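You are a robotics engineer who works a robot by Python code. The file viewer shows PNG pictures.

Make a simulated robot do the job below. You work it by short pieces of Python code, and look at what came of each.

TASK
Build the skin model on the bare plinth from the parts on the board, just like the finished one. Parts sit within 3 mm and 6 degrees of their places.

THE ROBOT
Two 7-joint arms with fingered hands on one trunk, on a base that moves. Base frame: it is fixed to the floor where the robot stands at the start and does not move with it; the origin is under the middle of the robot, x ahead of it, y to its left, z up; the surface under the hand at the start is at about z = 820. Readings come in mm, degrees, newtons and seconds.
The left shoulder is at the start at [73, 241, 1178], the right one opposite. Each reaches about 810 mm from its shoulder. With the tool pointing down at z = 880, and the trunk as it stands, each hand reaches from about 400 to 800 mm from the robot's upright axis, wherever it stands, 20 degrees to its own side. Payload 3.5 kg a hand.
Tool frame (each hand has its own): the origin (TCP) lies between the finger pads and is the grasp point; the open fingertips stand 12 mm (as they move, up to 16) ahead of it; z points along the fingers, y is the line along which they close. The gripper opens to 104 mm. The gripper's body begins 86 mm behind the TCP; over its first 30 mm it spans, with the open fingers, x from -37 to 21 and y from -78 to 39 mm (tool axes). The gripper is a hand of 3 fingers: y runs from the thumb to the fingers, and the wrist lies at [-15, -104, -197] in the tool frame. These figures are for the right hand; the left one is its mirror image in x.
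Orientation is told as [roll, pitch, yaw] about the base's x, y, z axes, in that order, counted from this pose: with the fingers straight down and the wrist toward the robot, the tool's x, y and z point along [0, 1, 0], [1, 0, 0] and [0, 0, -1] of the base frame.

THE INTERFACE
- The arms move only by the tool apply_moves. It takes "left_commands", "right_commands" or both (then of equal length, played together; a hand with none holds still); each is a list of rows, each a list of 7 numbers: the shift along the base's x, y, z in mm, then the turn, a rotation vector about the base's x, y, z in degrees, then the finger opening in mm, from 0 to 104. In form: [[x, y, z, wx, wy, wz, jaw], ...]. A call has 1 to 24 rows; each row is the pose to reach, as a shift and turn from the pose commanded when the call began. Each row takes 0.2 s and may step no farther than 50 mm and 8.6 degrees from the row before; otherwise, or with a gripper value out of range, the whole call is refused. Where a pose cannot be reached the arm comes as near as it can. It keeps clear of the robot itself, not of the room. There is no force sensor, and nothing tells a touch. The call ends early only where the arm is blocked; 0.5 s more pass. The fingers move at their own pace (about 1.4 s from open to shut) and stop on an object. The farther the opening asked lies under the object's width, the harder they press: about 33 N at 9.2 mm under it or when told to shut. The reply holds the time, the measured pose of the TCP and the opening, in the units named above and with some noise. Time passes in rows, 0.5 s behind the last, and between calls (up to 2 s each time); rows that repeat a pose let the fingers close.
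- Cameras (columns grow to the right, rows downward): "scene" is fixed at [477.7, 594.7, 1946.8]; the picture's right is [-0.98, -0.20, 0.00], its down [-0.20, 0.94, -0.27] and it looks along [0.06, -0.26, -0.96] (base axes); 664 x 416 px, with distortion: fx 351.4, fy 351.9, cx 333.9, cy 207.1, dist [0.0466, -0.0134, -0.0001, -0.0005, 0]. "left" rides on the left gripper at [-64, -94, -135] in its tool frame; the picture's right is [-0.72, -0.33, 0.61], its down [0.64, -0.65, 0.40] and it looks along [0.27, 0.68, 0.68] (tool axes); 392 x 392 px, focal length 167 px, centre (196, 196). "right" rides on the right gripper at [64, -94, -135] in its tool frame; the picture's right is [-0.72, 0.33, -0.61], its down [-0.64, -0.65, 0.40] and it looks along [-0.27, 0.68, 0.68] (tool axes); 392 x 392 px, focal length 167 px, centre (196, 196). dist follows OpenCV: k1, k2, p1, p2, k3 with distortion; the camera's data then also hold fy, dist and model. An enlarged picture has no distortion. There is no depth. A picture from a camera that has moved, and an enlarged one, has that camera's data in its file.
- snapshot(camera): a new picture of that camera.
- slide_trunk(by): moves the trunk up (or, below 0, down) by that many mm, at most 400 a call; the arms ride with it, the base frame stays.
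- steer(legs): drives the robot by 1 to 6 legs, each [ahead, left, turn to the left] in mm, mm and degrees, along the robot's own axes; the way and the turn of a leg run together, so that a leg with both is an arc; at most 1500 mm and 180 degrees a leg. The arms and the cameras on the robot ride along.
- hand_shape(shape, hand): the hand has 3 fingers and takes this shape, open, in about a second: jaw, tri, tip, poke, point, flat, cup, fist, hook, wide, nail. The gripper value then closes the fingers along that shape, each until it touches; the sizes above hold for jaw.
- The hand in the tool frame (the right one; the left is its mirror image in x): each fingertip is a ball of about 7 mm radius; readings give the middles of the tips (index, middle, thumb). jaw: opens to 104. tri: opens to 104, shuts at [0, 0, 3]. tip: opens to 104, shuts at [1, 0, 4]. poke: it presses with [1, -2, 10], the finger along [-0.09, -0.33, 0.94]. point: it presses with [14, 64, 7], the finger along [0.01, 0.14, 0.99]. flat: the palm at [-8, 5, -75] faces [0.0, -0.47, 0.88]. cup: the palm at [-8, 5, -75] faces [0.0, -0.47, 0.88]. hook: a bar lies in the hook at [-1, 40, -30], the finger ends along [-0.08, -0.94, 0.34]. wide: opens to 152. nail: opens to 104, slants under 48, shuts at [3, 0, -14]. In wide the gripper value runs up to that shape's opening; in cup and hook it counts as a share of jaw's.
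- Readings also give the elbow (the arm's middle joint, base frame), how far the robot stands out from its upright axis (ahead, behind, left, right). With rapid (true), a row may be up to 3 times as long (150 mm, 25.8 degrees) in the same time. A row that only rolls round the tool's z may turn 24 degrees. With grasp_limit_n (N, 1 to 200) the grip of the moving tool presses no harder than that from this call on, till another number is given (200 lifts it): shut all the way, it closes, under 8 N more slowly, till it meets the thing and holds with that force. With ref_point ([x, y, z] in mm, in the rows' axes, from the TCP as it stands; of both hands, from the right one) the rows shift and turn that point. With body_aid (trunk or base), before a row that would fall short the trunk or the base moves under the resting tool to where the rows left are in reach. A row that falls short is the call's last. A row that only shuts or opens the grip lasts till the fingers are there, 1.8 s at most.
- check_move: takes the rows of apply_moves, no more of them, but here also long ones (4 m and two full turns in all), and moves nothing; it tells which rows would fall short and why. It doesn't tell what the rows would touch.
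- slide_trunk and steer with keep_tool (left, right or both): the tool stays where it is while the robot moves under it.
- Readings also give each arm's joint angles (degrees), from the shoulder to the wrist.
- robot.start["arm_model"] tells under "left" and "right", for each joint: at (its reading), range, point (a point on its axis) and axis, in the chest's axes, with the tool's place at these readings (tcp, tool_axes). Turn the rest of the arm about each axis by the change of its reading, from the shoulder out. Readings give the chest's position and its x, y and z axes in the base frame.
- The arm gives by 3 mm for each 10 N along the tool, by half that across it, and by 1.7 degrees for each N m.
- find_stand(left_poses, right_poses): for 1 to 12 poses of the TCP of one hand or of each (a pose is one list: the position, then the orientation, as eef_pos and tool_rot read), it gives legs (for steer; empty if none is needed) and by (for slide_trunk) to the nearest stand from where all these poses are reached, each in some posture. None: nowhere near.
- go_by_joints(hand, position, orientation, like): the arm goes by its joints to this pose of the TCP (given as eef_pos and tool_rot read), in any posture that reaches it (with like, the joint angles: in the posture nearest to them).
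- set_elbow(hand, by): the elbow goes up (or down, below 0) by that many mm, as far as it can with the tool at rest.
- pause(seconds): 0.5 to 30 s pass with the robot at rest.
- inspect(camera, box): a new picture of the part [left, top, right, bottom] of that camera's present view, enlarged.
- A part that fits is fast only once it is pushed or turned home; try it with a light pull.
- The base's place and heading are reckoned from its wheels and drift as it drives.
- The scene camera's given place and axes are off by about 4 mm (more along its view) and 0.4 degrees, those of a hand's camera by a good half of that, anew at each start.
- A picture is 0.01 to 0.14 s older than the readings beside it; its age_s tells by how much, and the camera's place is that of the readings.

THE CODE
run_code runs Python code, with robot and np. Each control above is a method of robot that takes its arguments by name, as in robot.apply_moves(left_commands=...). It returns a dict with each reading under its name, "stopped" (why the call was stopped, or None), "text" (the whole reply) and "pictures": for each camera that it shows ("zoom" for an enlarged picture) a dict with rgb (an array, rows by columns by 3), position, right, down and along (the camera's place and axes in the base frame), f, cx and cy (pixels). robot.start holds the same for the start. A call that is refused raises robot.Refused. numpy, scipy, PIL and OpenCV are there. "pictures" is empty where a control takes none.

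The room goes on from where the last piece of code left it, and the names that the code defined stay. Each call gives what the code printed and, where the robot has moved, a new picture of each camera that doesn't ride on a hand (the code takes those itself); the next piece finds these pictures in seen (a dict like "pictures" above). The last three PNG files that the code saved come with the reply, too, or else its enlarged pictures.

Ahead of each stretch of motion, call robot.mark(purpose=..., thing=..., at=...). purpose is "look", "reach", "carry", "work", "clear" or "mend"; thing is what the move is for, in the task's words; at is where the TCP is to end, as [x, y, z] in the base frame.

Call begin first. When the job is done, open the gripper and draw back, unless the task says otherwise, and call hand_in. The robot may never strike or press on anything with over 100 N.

Request:
begin()

```text
The code runs in /workdir/runs/start0.
time_s: 0.0
left_eef_pos: [394.7, 407.2, 1061.7]
left_tool_rot: [0.1, 0.0, -0.1]
left_grip_width: 103.6
left_shape: jaw
left_fingertips: [[-7.2, 57.7, 3.2], [11.6, 59.7, 4.3], [-0.2, -59.7, 2.2]]
left_joint angles: [19.2, 62.1, 27.9, 130.7, 69.8, -104.9, 25.1]
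left_elbow: [119.8, 512.1, 1054.8]
right_eef_pos: [551.3, 8.0, 1154.3]
right_tool_rot: [0.0, 0.0, 0.0]
right_grip_width: 103.6
right_shape: jaw
right_fingertips: [[5.7, 58.1, 3.2], [-10.7, 57.8, 3.4], [0.1, -59.0, 2.0]]
right_joint angles: [104.5, 5.4, -63.7, 82.3, 55.0, -105.4, 64.8]
right_elbow: [372.6, -243.7, 1219.4]
trunk travel left (down, up): [-275.0, 479.0]
robot x, y, heading: [-4.3, -0.6, -0.1]
stands out: [628.0, 240.0, 587.0, 312.0]
chest position: [53.4, -0.4, 1180.5]
chest axes: [[0.989, 0.0, -0.1482], [0.0, 1.0, 0.0], [0.1482, 0.0, 0.989]]
at 0 s; pictures: scene
```

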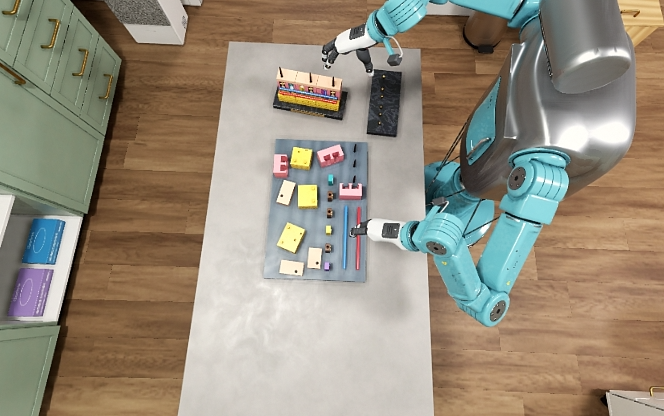

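```python
import os, json
from PIL import Image
print(robot.start.keys())
print({k:(v if k!='rgb' else v.shape) for k,v in robot.start['pictures']['scene'].items()})
def save(p,name,scale=1):
    im=Image.fromarray(p['rgb'])
    if scale!=1: im=im.resize((int(im.width*scale),int(im.height*scale)),Image.LANCZOS)
    im.save(name)
Z={}
r=robot.inspect(camera='scene',box=[260,50,410,144]); Z['top']=r['pictures']['zoom']; print(r['text'])
print({k:(v if k!='rgb' else v.shape) for k,v in Z['top'].items()})
save(Z['top'],'a.png')
r=robot.inspect(camera='scene',box=[255,130,385,290]); Z['board']=r['pictures']['zoom']; print(r['text'])
save(Z['board'],'b.png')
r=robot.inspect(camera='scene',box=[265,58,355,126]); Z['model']=r['pictures']['zoom']; print(r['text'])
save(Z['model'],'c.png')
print(robot.start['arm_model'])
```

```text
dict_keys(['stopped', 'text', 'time_s', 'left_eef_pos', 'left_tool_rot', 'left_grip_width', 'left_shape', 'left_fingertips', 'left_joint angles', 'left_elbow', 'right_eef_pos', 'right_tool_rot', 'right_grip_width', 'right_shape', 'right_fingertips', 'right_joint angles', 'right_elbow', 'trunk travel left (down, up)', 'robot x, y, heading', 'stands out', 'chest position', 'chest axes', 'pictures', 'arm_model'])
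{'position': array([ 477.7,  594.7, 1946.8]), 'right': array([-0.9789, -0.2041,  0.    ]), 'down': array([-0.1966,  0.9426, -0.27  ]), 'along': array([ 0.0551, -0.2643, -0.9629]), 'f': 351.4, 'cx': 333.9, 'cy': 207.1, 'fy': 351.9, 'dist': array([ 0.0466, -0.0134, -0.0001, -0.0005,  0.    ]), 'model': 'radial', 'age_s': 0.103, 'rgb': (416, 664, 3)}
4.44 times; it has an f, cx and cy of its own
{'position': array([ 477.7,  594.7, 1946.8]), 'right': array([-0.9789, -0.2041,  0.    ]), 'down': array([-0.1966,  0.9426, -0.27  ]), 'along': array([ 0.0551, -0.2643, -0.9629]), 'f': 1560.9, 'cx': 327.0, 'cy': 692.2, 'age_s': 0.103, 'rgb': (415, 664, 3)}
2.60 times; it has an f, cx and cy of its own
6.19 times; it has an f, cx and cy of its own
{'left': {'at': [19.15, 62.05, 27.86, 130.68, 69.83, -104.86, 25.08], 'range': [[-66.0, 170.0], [-23.0, 147.0], [-147.0, 147.0], [2.0, 144.0], [-164.0, 164.0], [-115.0, 115.0], [-172.0, 172.0]], 'point': [[20.0, 173.5, 0.0], [20.0, 240.5, 0.0], [33.9, 320.4, -40.1], [86.5, 513.2, -114.0], [141.3, 500.1, -39.2], [222.8, 422.5, 113.0], [262.0, 422.5, 74.5]], 'axis': [[0.0, -1.0, 0.0], [0.9447, 0.0, 0.3281], [-0.1538, -0.8834, 0.4427], [0.6977, -0.4143, -0.5845], [-0.4304, 0.4098, -0.8043], [-0.2971, -0.9057, -0.3024], [-0.7135, 0.0001, 0.7007]], 'slides': [False, False, False, False, False, False, False], 'tcp': [355.3, 407.4, -66.6], 'tool_axes': [[0.0001, 1.0, 0.0], [0.989, -0.0001, 0.1482], [0.1482, 0.0, -0.989]]}, 'right': {'at': [104.5, 5.37, -63.75, 82.33, 55.0, -105.36, 64.77], 'range': [[-66.0, 170.0], [-23.0, 147.0], [-147.0, 147.0], [2.0, 144.0], [-164.0, 164.0], [-115.0, 115.0], [-172.0, 172.0]], 'point': [[20.0, -173.5, 0.0], [20.0, -240.5, 0.0], [107.2, -249.0, 22.6], [309.9, -243.1, 88.1], [346.3, -171.5, 136.1], [365.1, -6.3, 226.7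], [404.3, -6.3, 188.1]], 'axis': [[0.0, -1.0, 0.0], [0.2504, 0.0, -0.9681], [0.9639, -0.0936, 0.2493], [-0.2646, -0.4404, 0.8579], [0.0995, 0.8724, 0.4785], [0.634, -0.4262, 0.6453], [0.7132, -0.0005, -0.701]], 'slides': [False, False, False, False, False, False, False], 'tcp': [497.6, 8.7, 47.0], 'tool_axes': [[0.0003, 1.0, -0.0003], [0.989, -0.0003, 0.1477], [0.1477, -0.0004, -0.989]]}}
at 0 s; pictures: a.png, b.png, c.png
```

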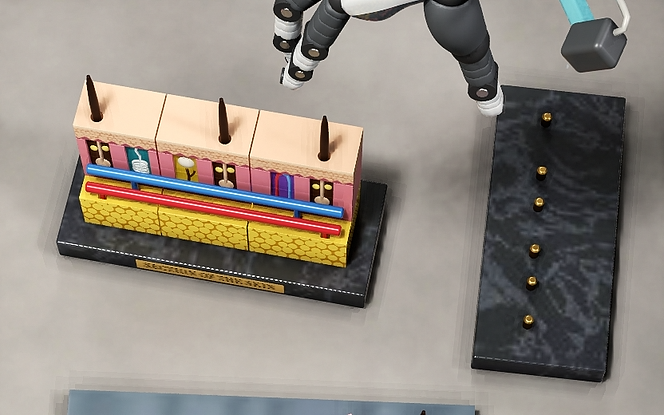

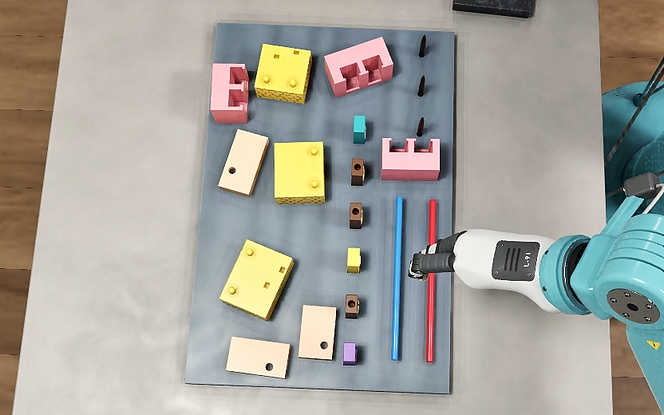

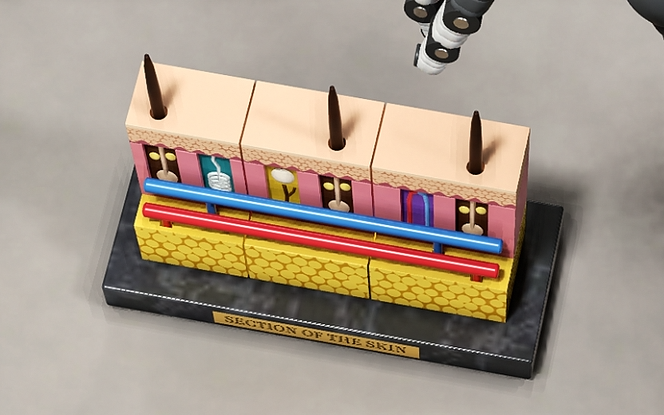

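```python
def zoom(box,name,cam='scene',scale=1.5):
    r=robot.inspect(camera=cam,box=box); p=r['pictures']['zoom']; Z[name]=p; save(p,name+'.png',scale); print(name,r['text'],p['f'],p['cx'],p['cy'],p['rgb'].shape); return p
zoom([268,136,378,205],'b1',scale=2);zoom([264,178,374,247],'b2',scale=2);zoom([260,216,370,285],'b3',scale=2)
```

```text
b1 6.04 times; it has an f, cx and cy of its own 2121.3 397.5 427.4 (415, 664, 3)
b2 6.03 times; it has an f, cx and cy of its own 2118.8 421.5 174.8 (415, 664, 3)
b3 6.04 times; it has an f, cx and cy of its own 2121.3 445.5 -53.7 (415, 664, 3)
at 0 s; pictures: b1.png, b2.png, b3.png
```

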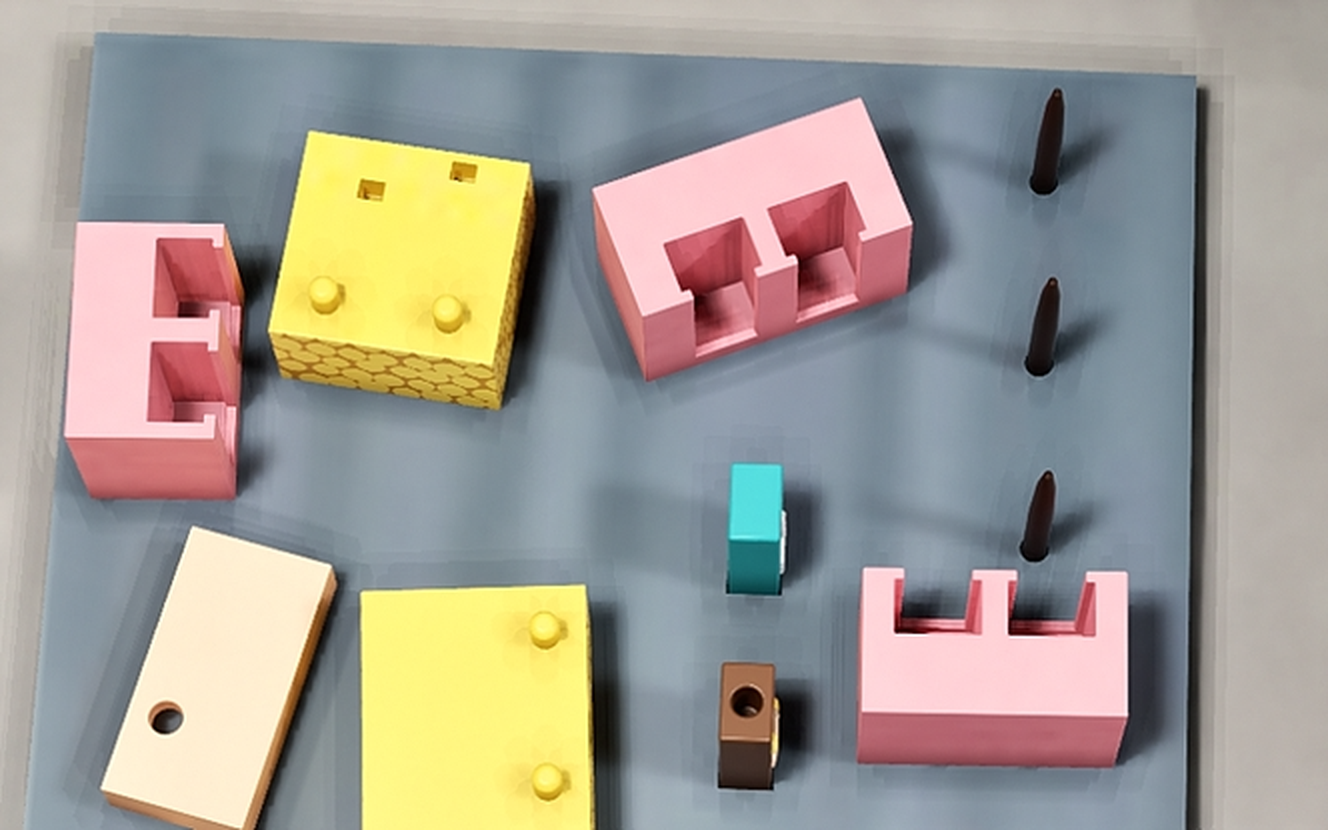

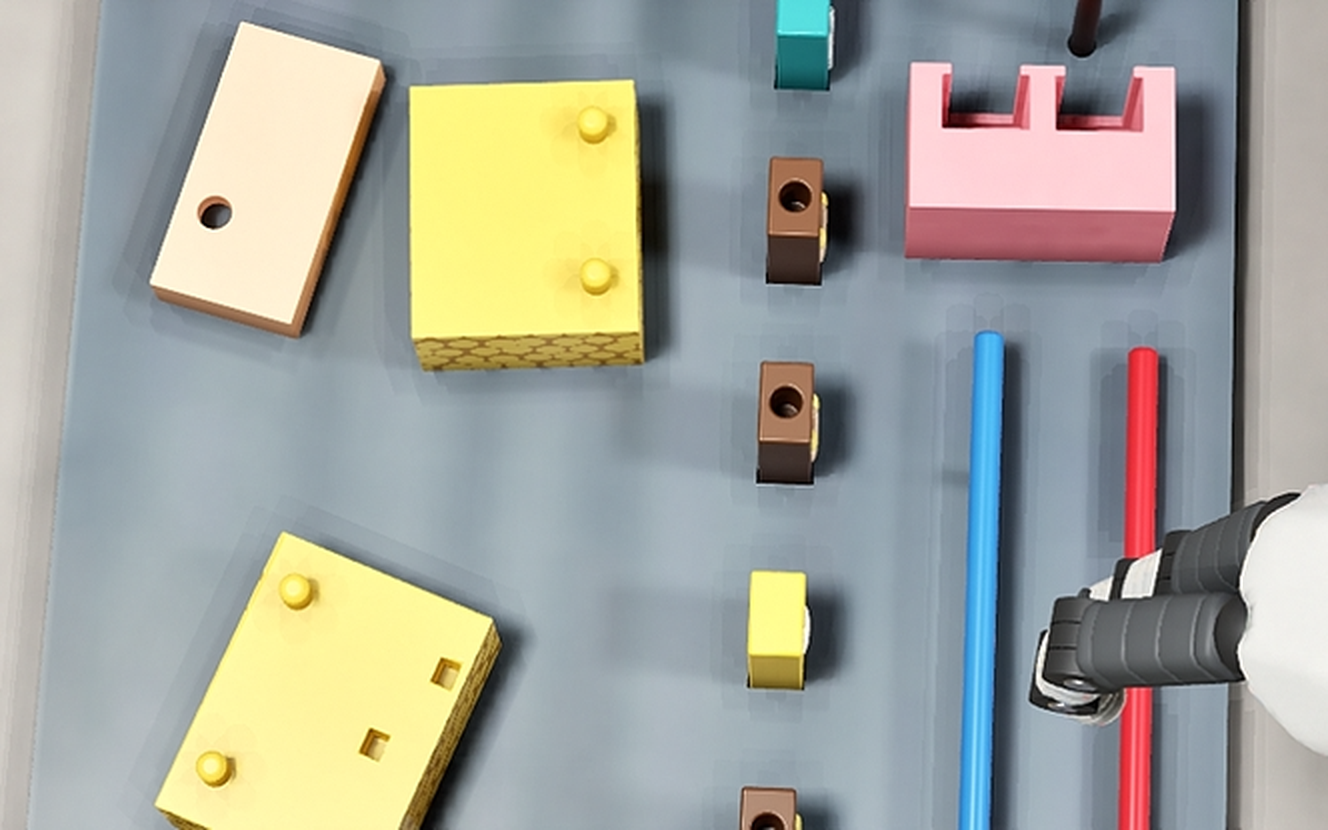

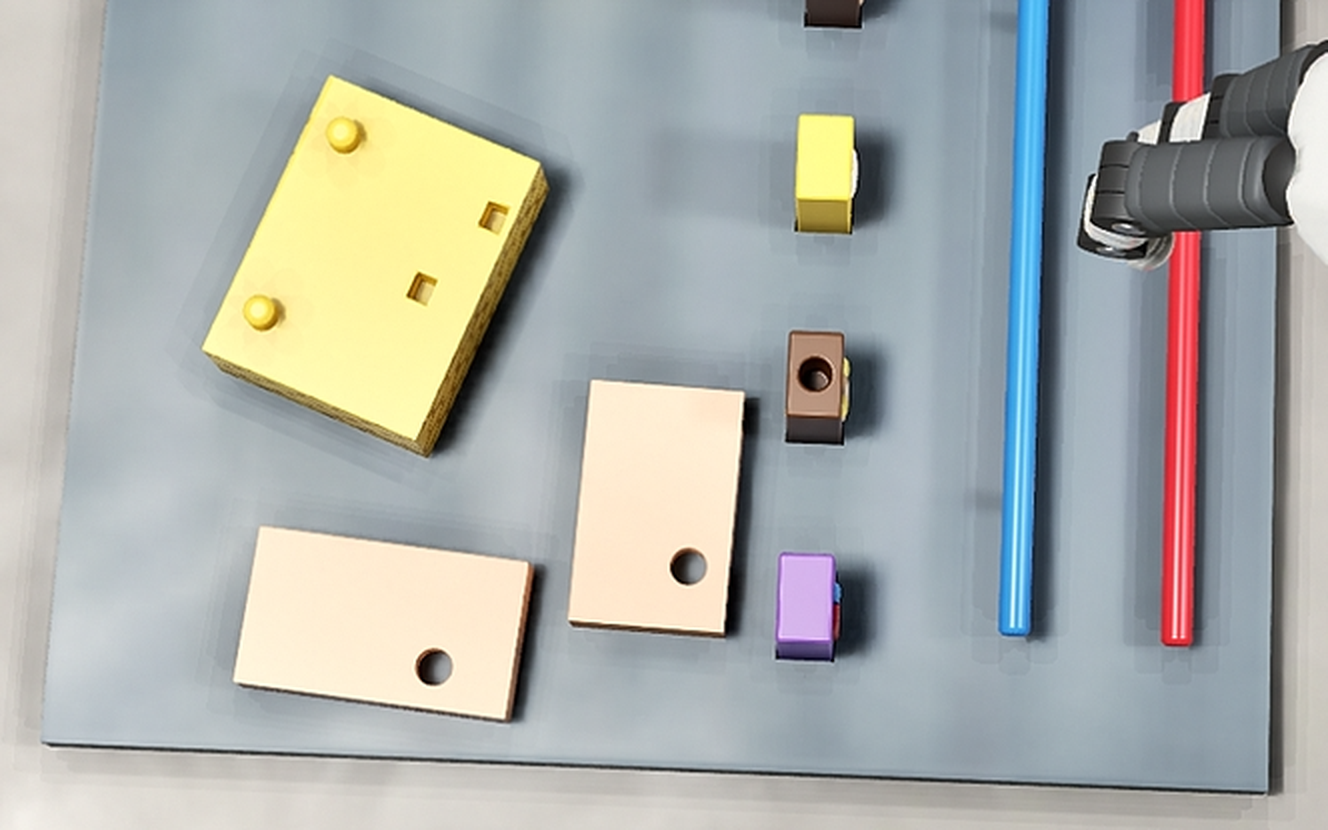

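```python
for c in ['left','right']:
    r=robot.snapshot(camera=c); p=r['pictures'][c]; Z[c+'0']=p; save(p,c+'0.png',2.5); print({k:(v if k!='rgb' else v.shape) for k,v in p.items()})
zoom([330,66,440,140],'pl',scale=2);
```

```text
{'position': array([ 300.8,  342.7, 1197.7]), 'right': array([-0.3258, -0.72  , -0.6127]), 'down': array([-0.6533,  0.6399, -0.4047]), 'along': array([ 0.6835,  0.2684, -0.6789]), 'f': 167.1, 'cx': 196.0, 'cy': 196.0, 'age_s': 0.088, 'rgb': (392, 392, 3)}
{'position': array([ 457.4,   72.4, 1289. ]), 'right': array([ 0.3246, -0.7199,  0.6135]), 'down': array([-0.6544, -0.6392, -0.4039]), 'along': array([ 0.683 , -0.2704, -0.6786]), 'f': 167.1, 'cx': 196.0, 'cy': 196.0, 'age_s': 0.093, 'rgb': (392, 392, 3)}
pl 5.67 times; it has an f, cx and cy of its own 1991.6 44.0 792.7 (415, 664, 3)
at 0 s; pictures: left0.png, right0.png, pl.png
```

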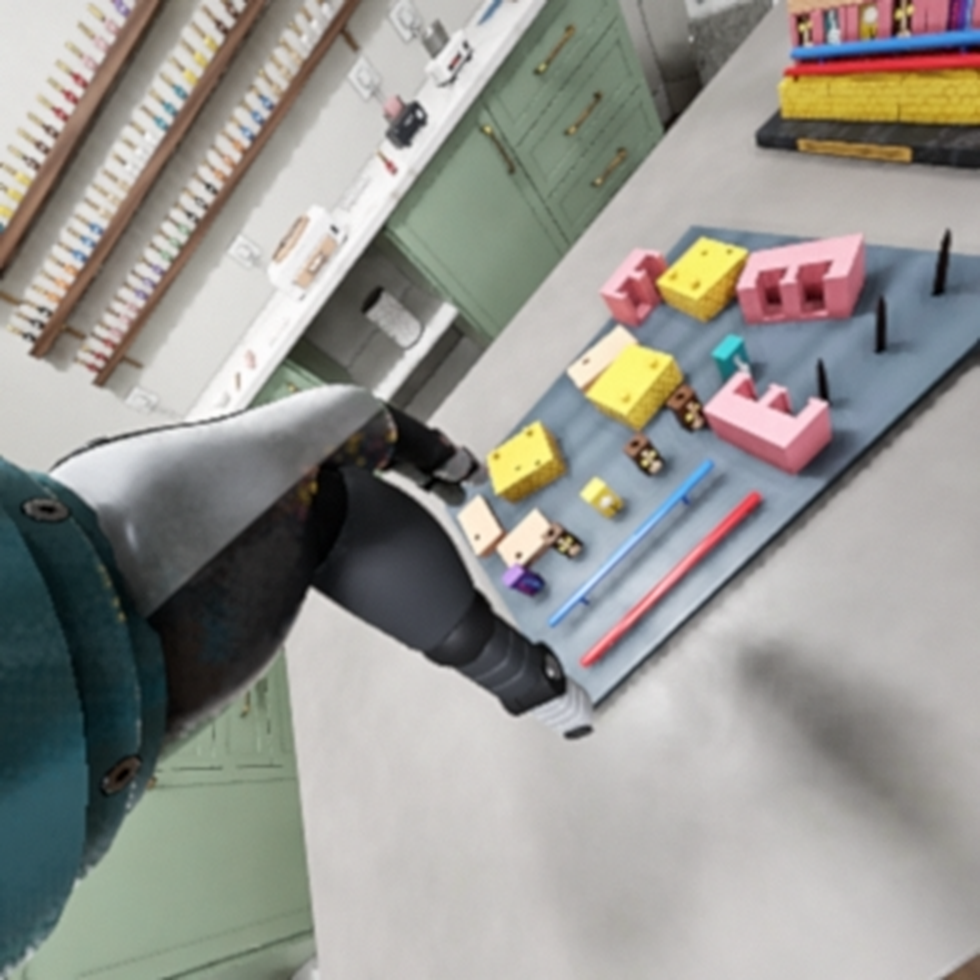

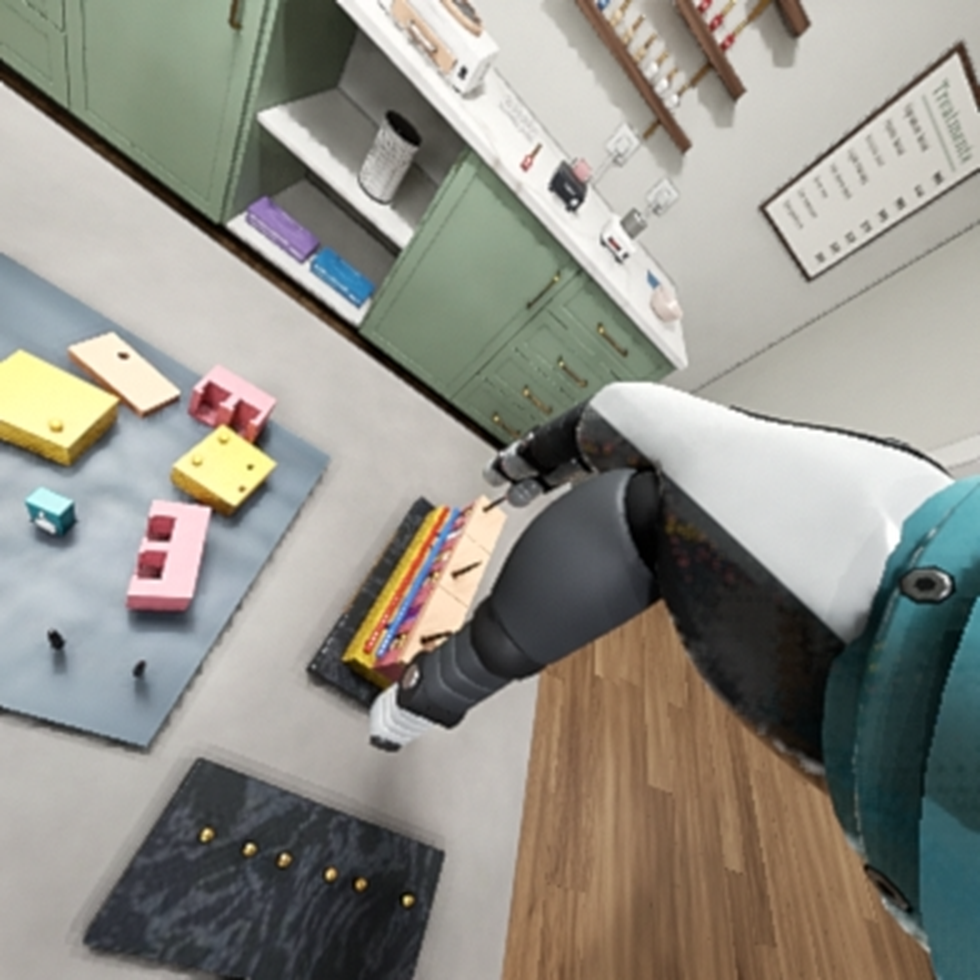

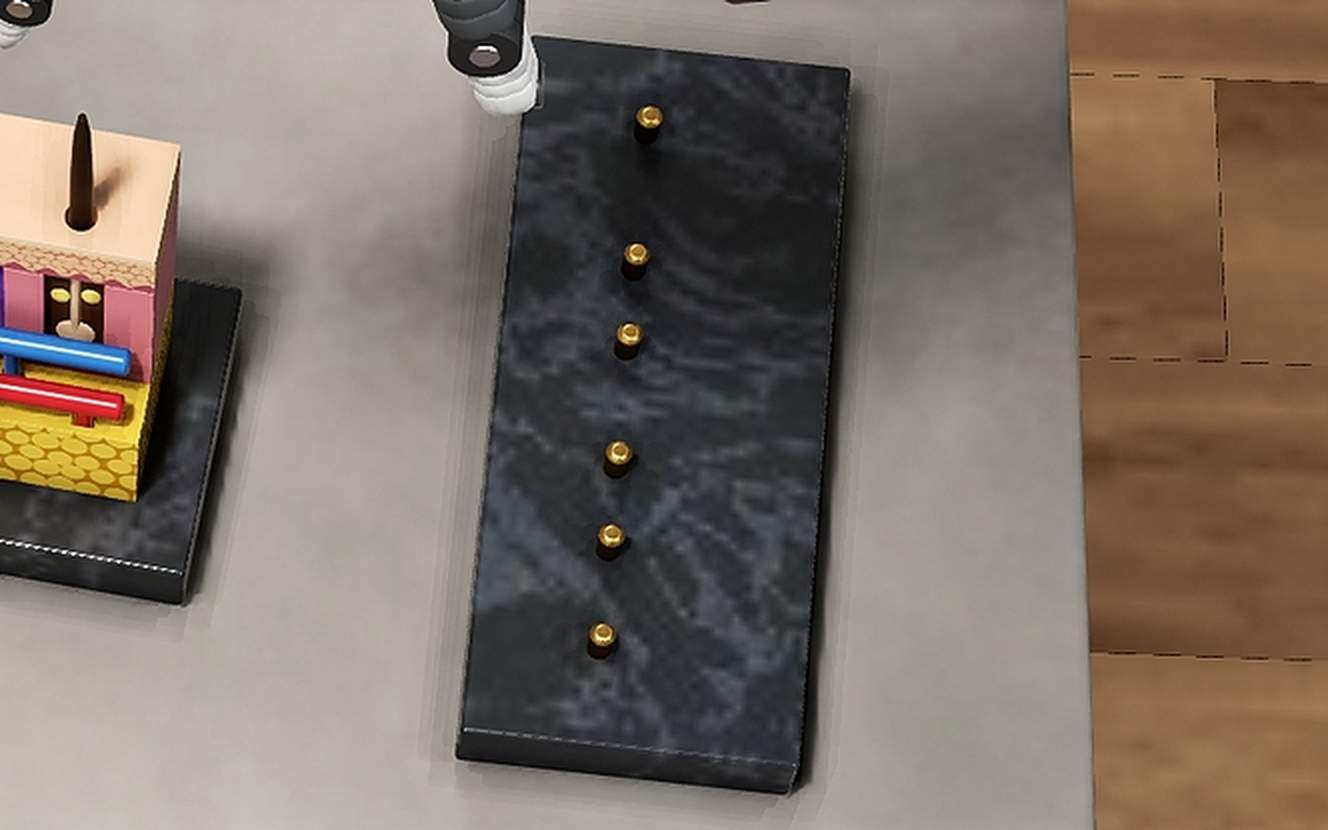

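```python
zoom([300,0,392,75],'lm',cam='left',scale=3);zoom([235,85,315,165],'lb1',cam='left',scale=2.5);zoom([290,85,390,195],'lb2',cam='left',scale=2.5);
```

```text
lm 4.26 times; it has an f, cx and cy of its own 712.1 -443.1 835.1 (392, 392, 3)
lb1 4.90 times; it has an f, cx and cy of its own 818.9 -191.1 543.9 (392, 392, 3)
lb2 3.56 times; it has an f, cx and cy of its own 595.6 -306.5 395.6 (392, 392, 3)
at 0 s; pictures: lm.png, lb1.png, lb2.png
```

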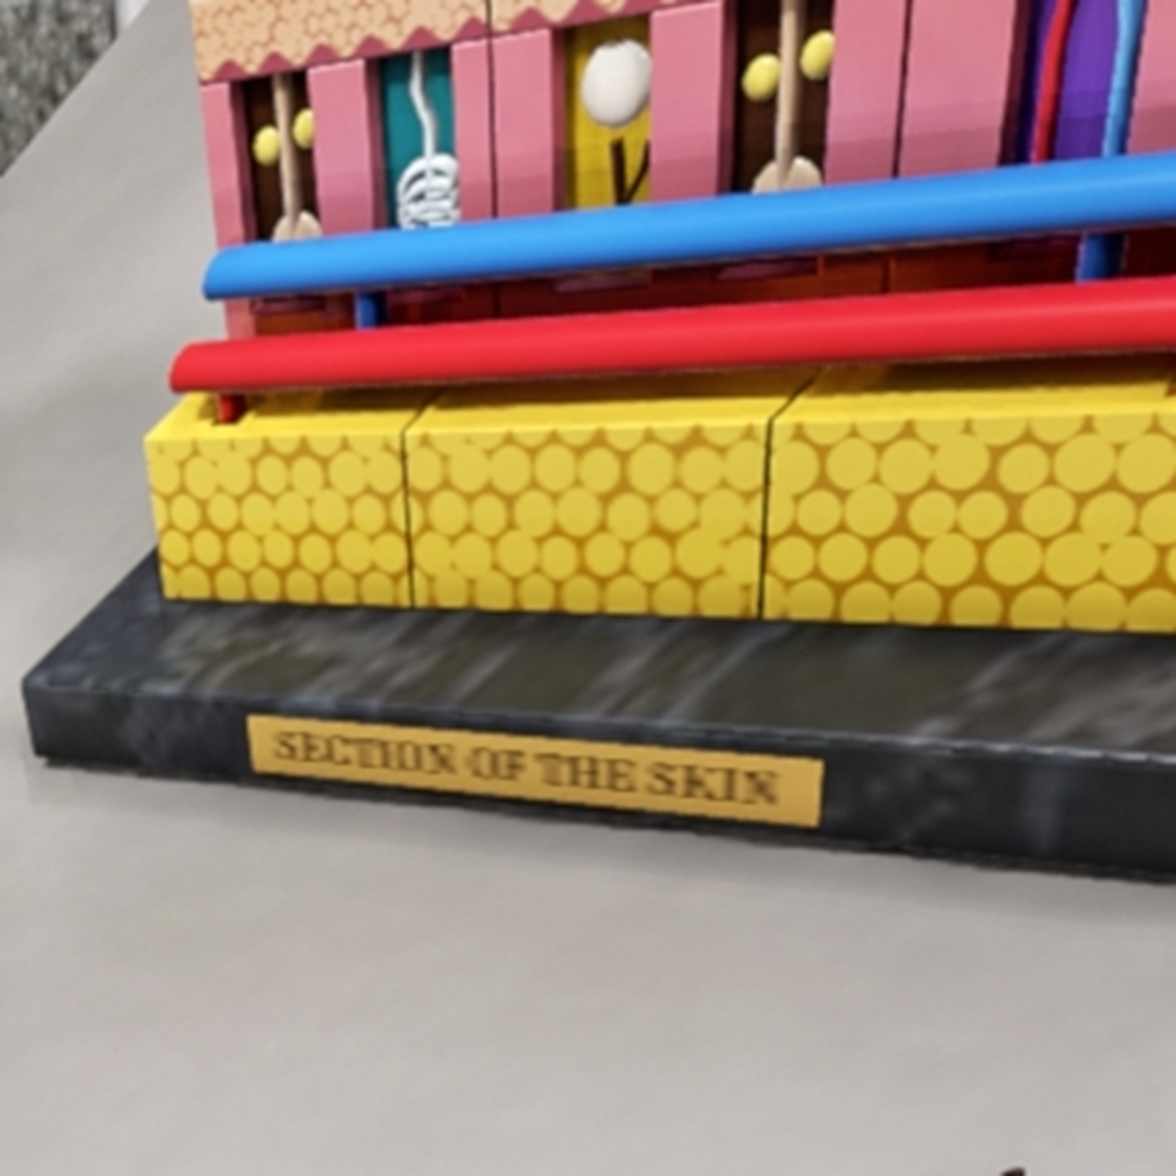

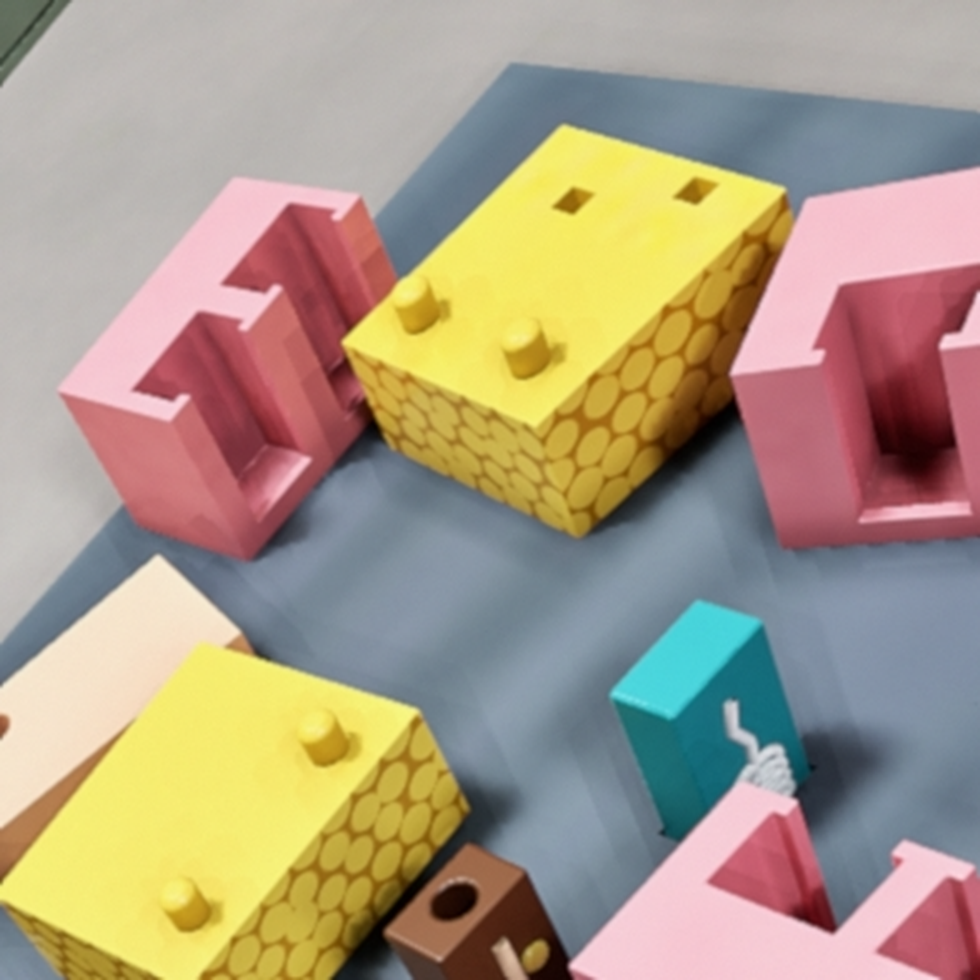

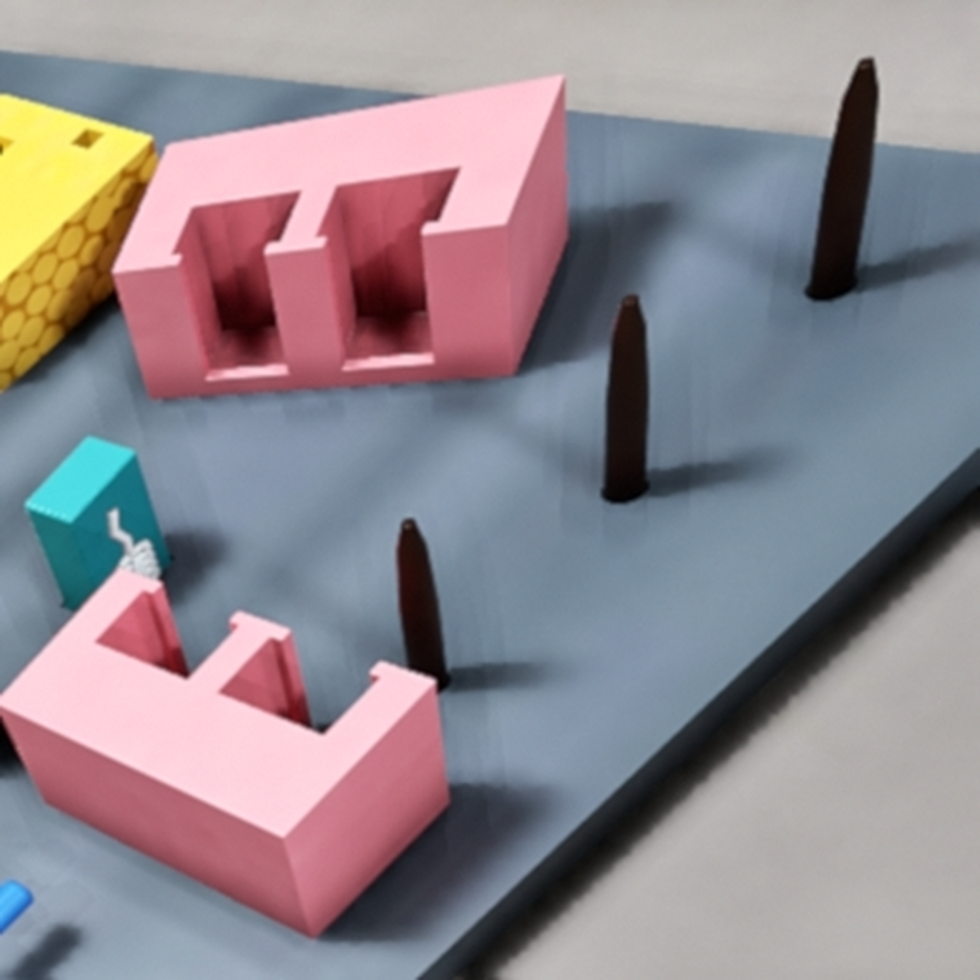

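```python
zoom([178,160,258,245],'lb3',cam='left',scale=2.5);zoom([215,175,312,272],'lb4',cam='left',scale=2.5);zoom([235,125,305,195],'lb5',cam='left',scale=2.5);
```

```text
lb3 4.61 times; it has an f, cx and cy of its own 770.7 94.5 166.0 (392, 392, 3)
lb4 4.04 times; it has an f, cx and cy of its own 675.4 -76.8 84.9 (392, 392, 3)
lb5 5.60 times; it has an f, cx and cy of its own 935.9 -218.4 397.6 (392, 392, 3)
at 0 s; pictures: lb3.png, lb4.png, lb5.png
```

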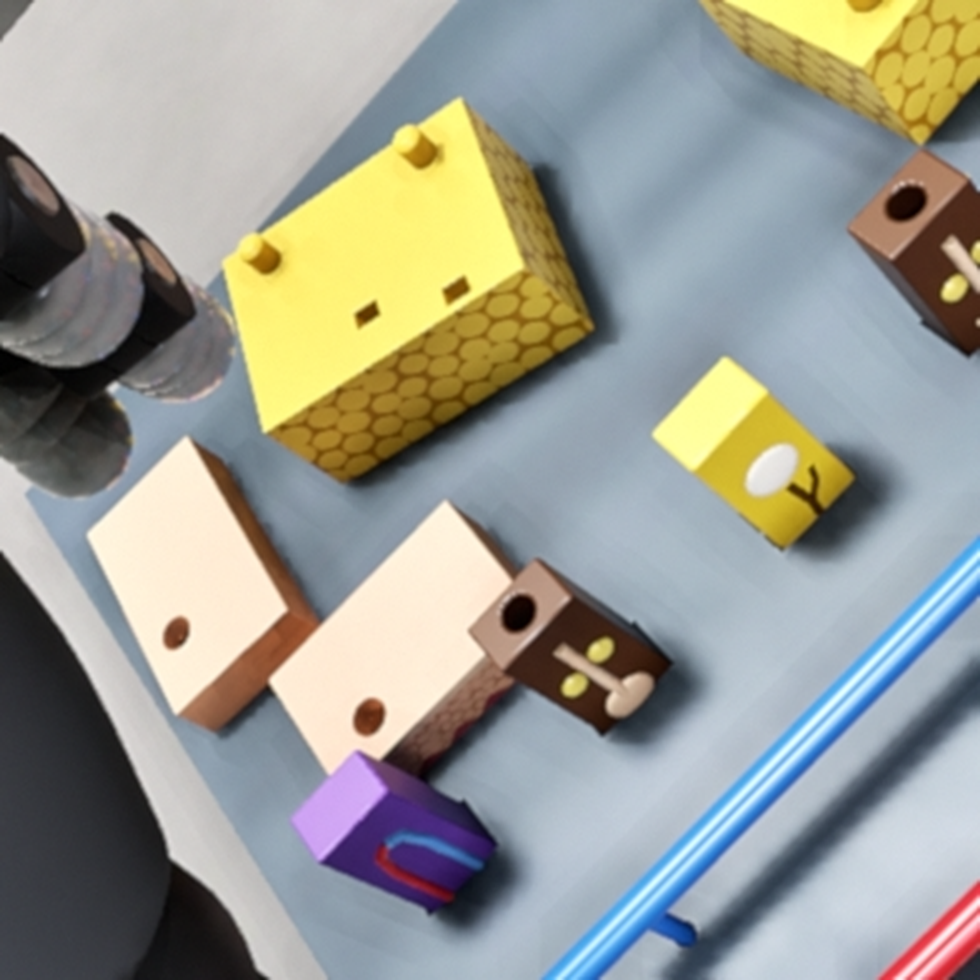

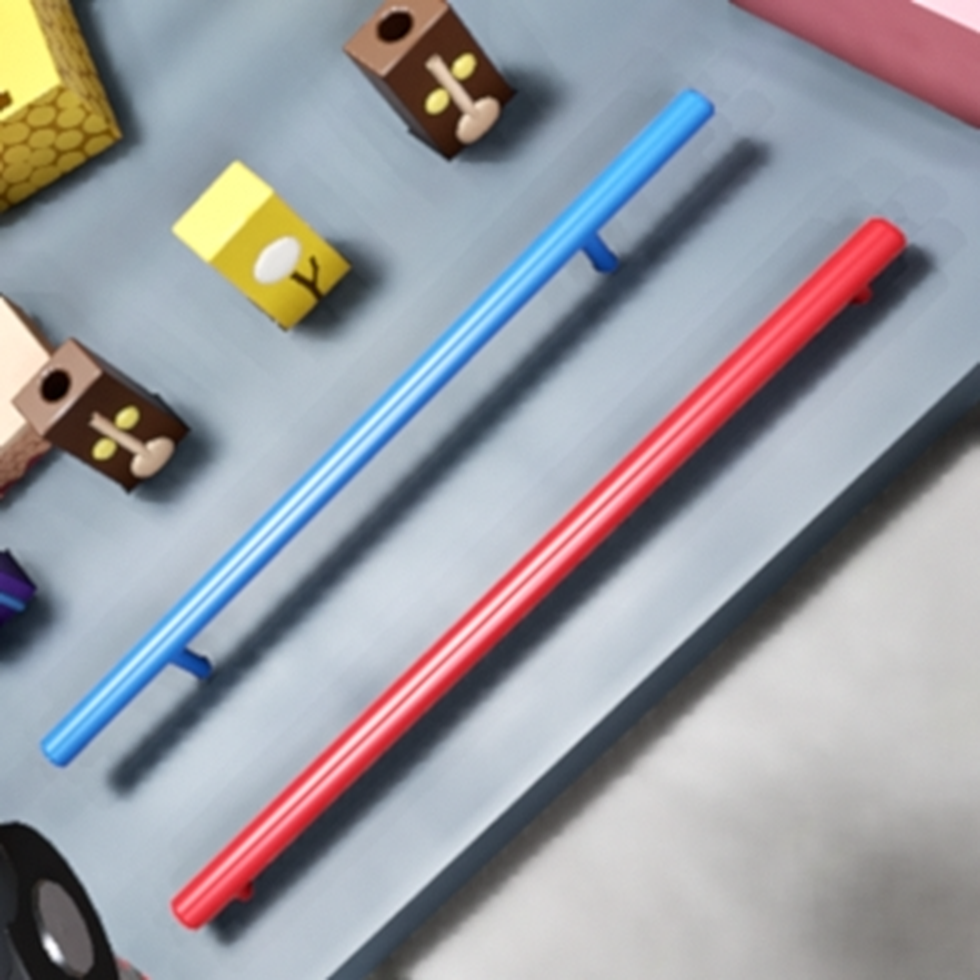

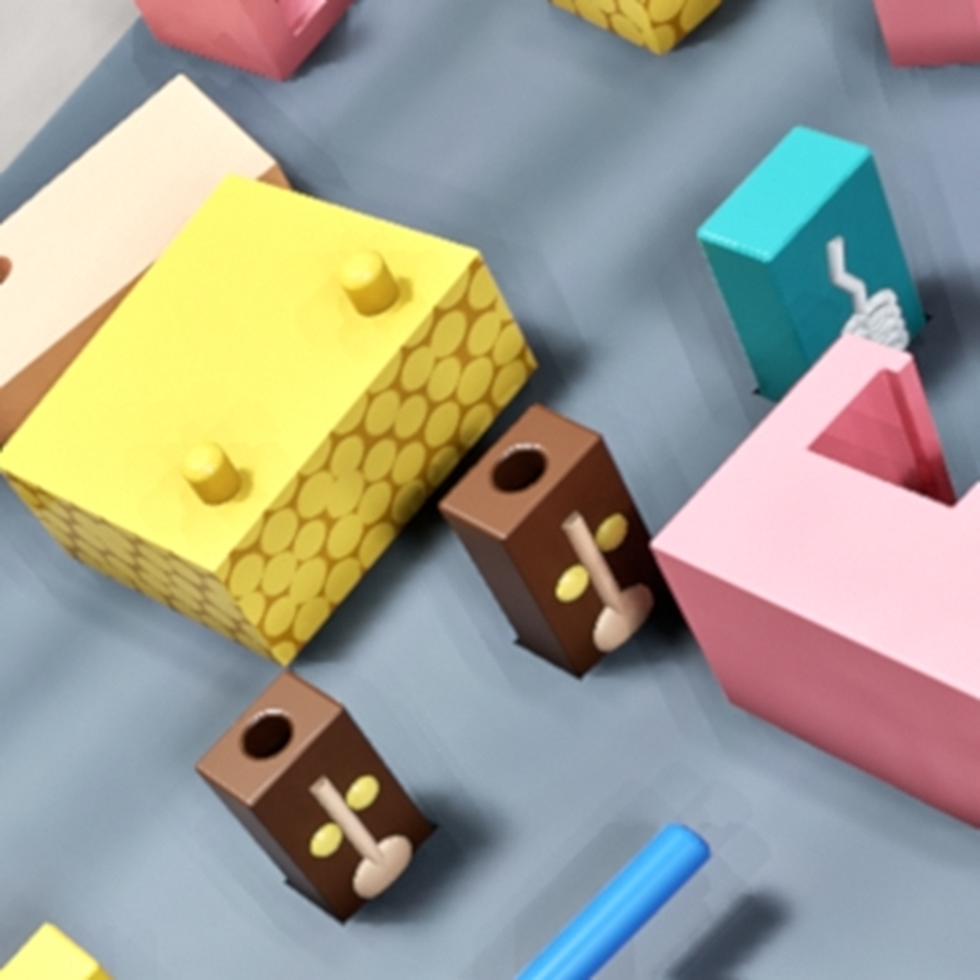

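```python
zoom([115,190,215,290],'rm',cam='right',scale=2.5);zoom([25,295,185,392],'rp',cam='right',scale=2.5);zoom([0,125,125,250],'rb',cam='right',scale=2.5);
```

```text
rm 3.92 times; it has an f, cx and cy of its own 655.1 317.5 23.5 (392, 392, 3)
rp 2.45 times; it has an f, cx and cy of its own 409.4 419.0 -88.2 (392, 392, 3)
rb 3.14 times; it has an f, cx and cy of its own 524.1 614.7 222.7 (392, 392, 3)
at 0 s; pictures: rm.png, rp.png, rb.png
```

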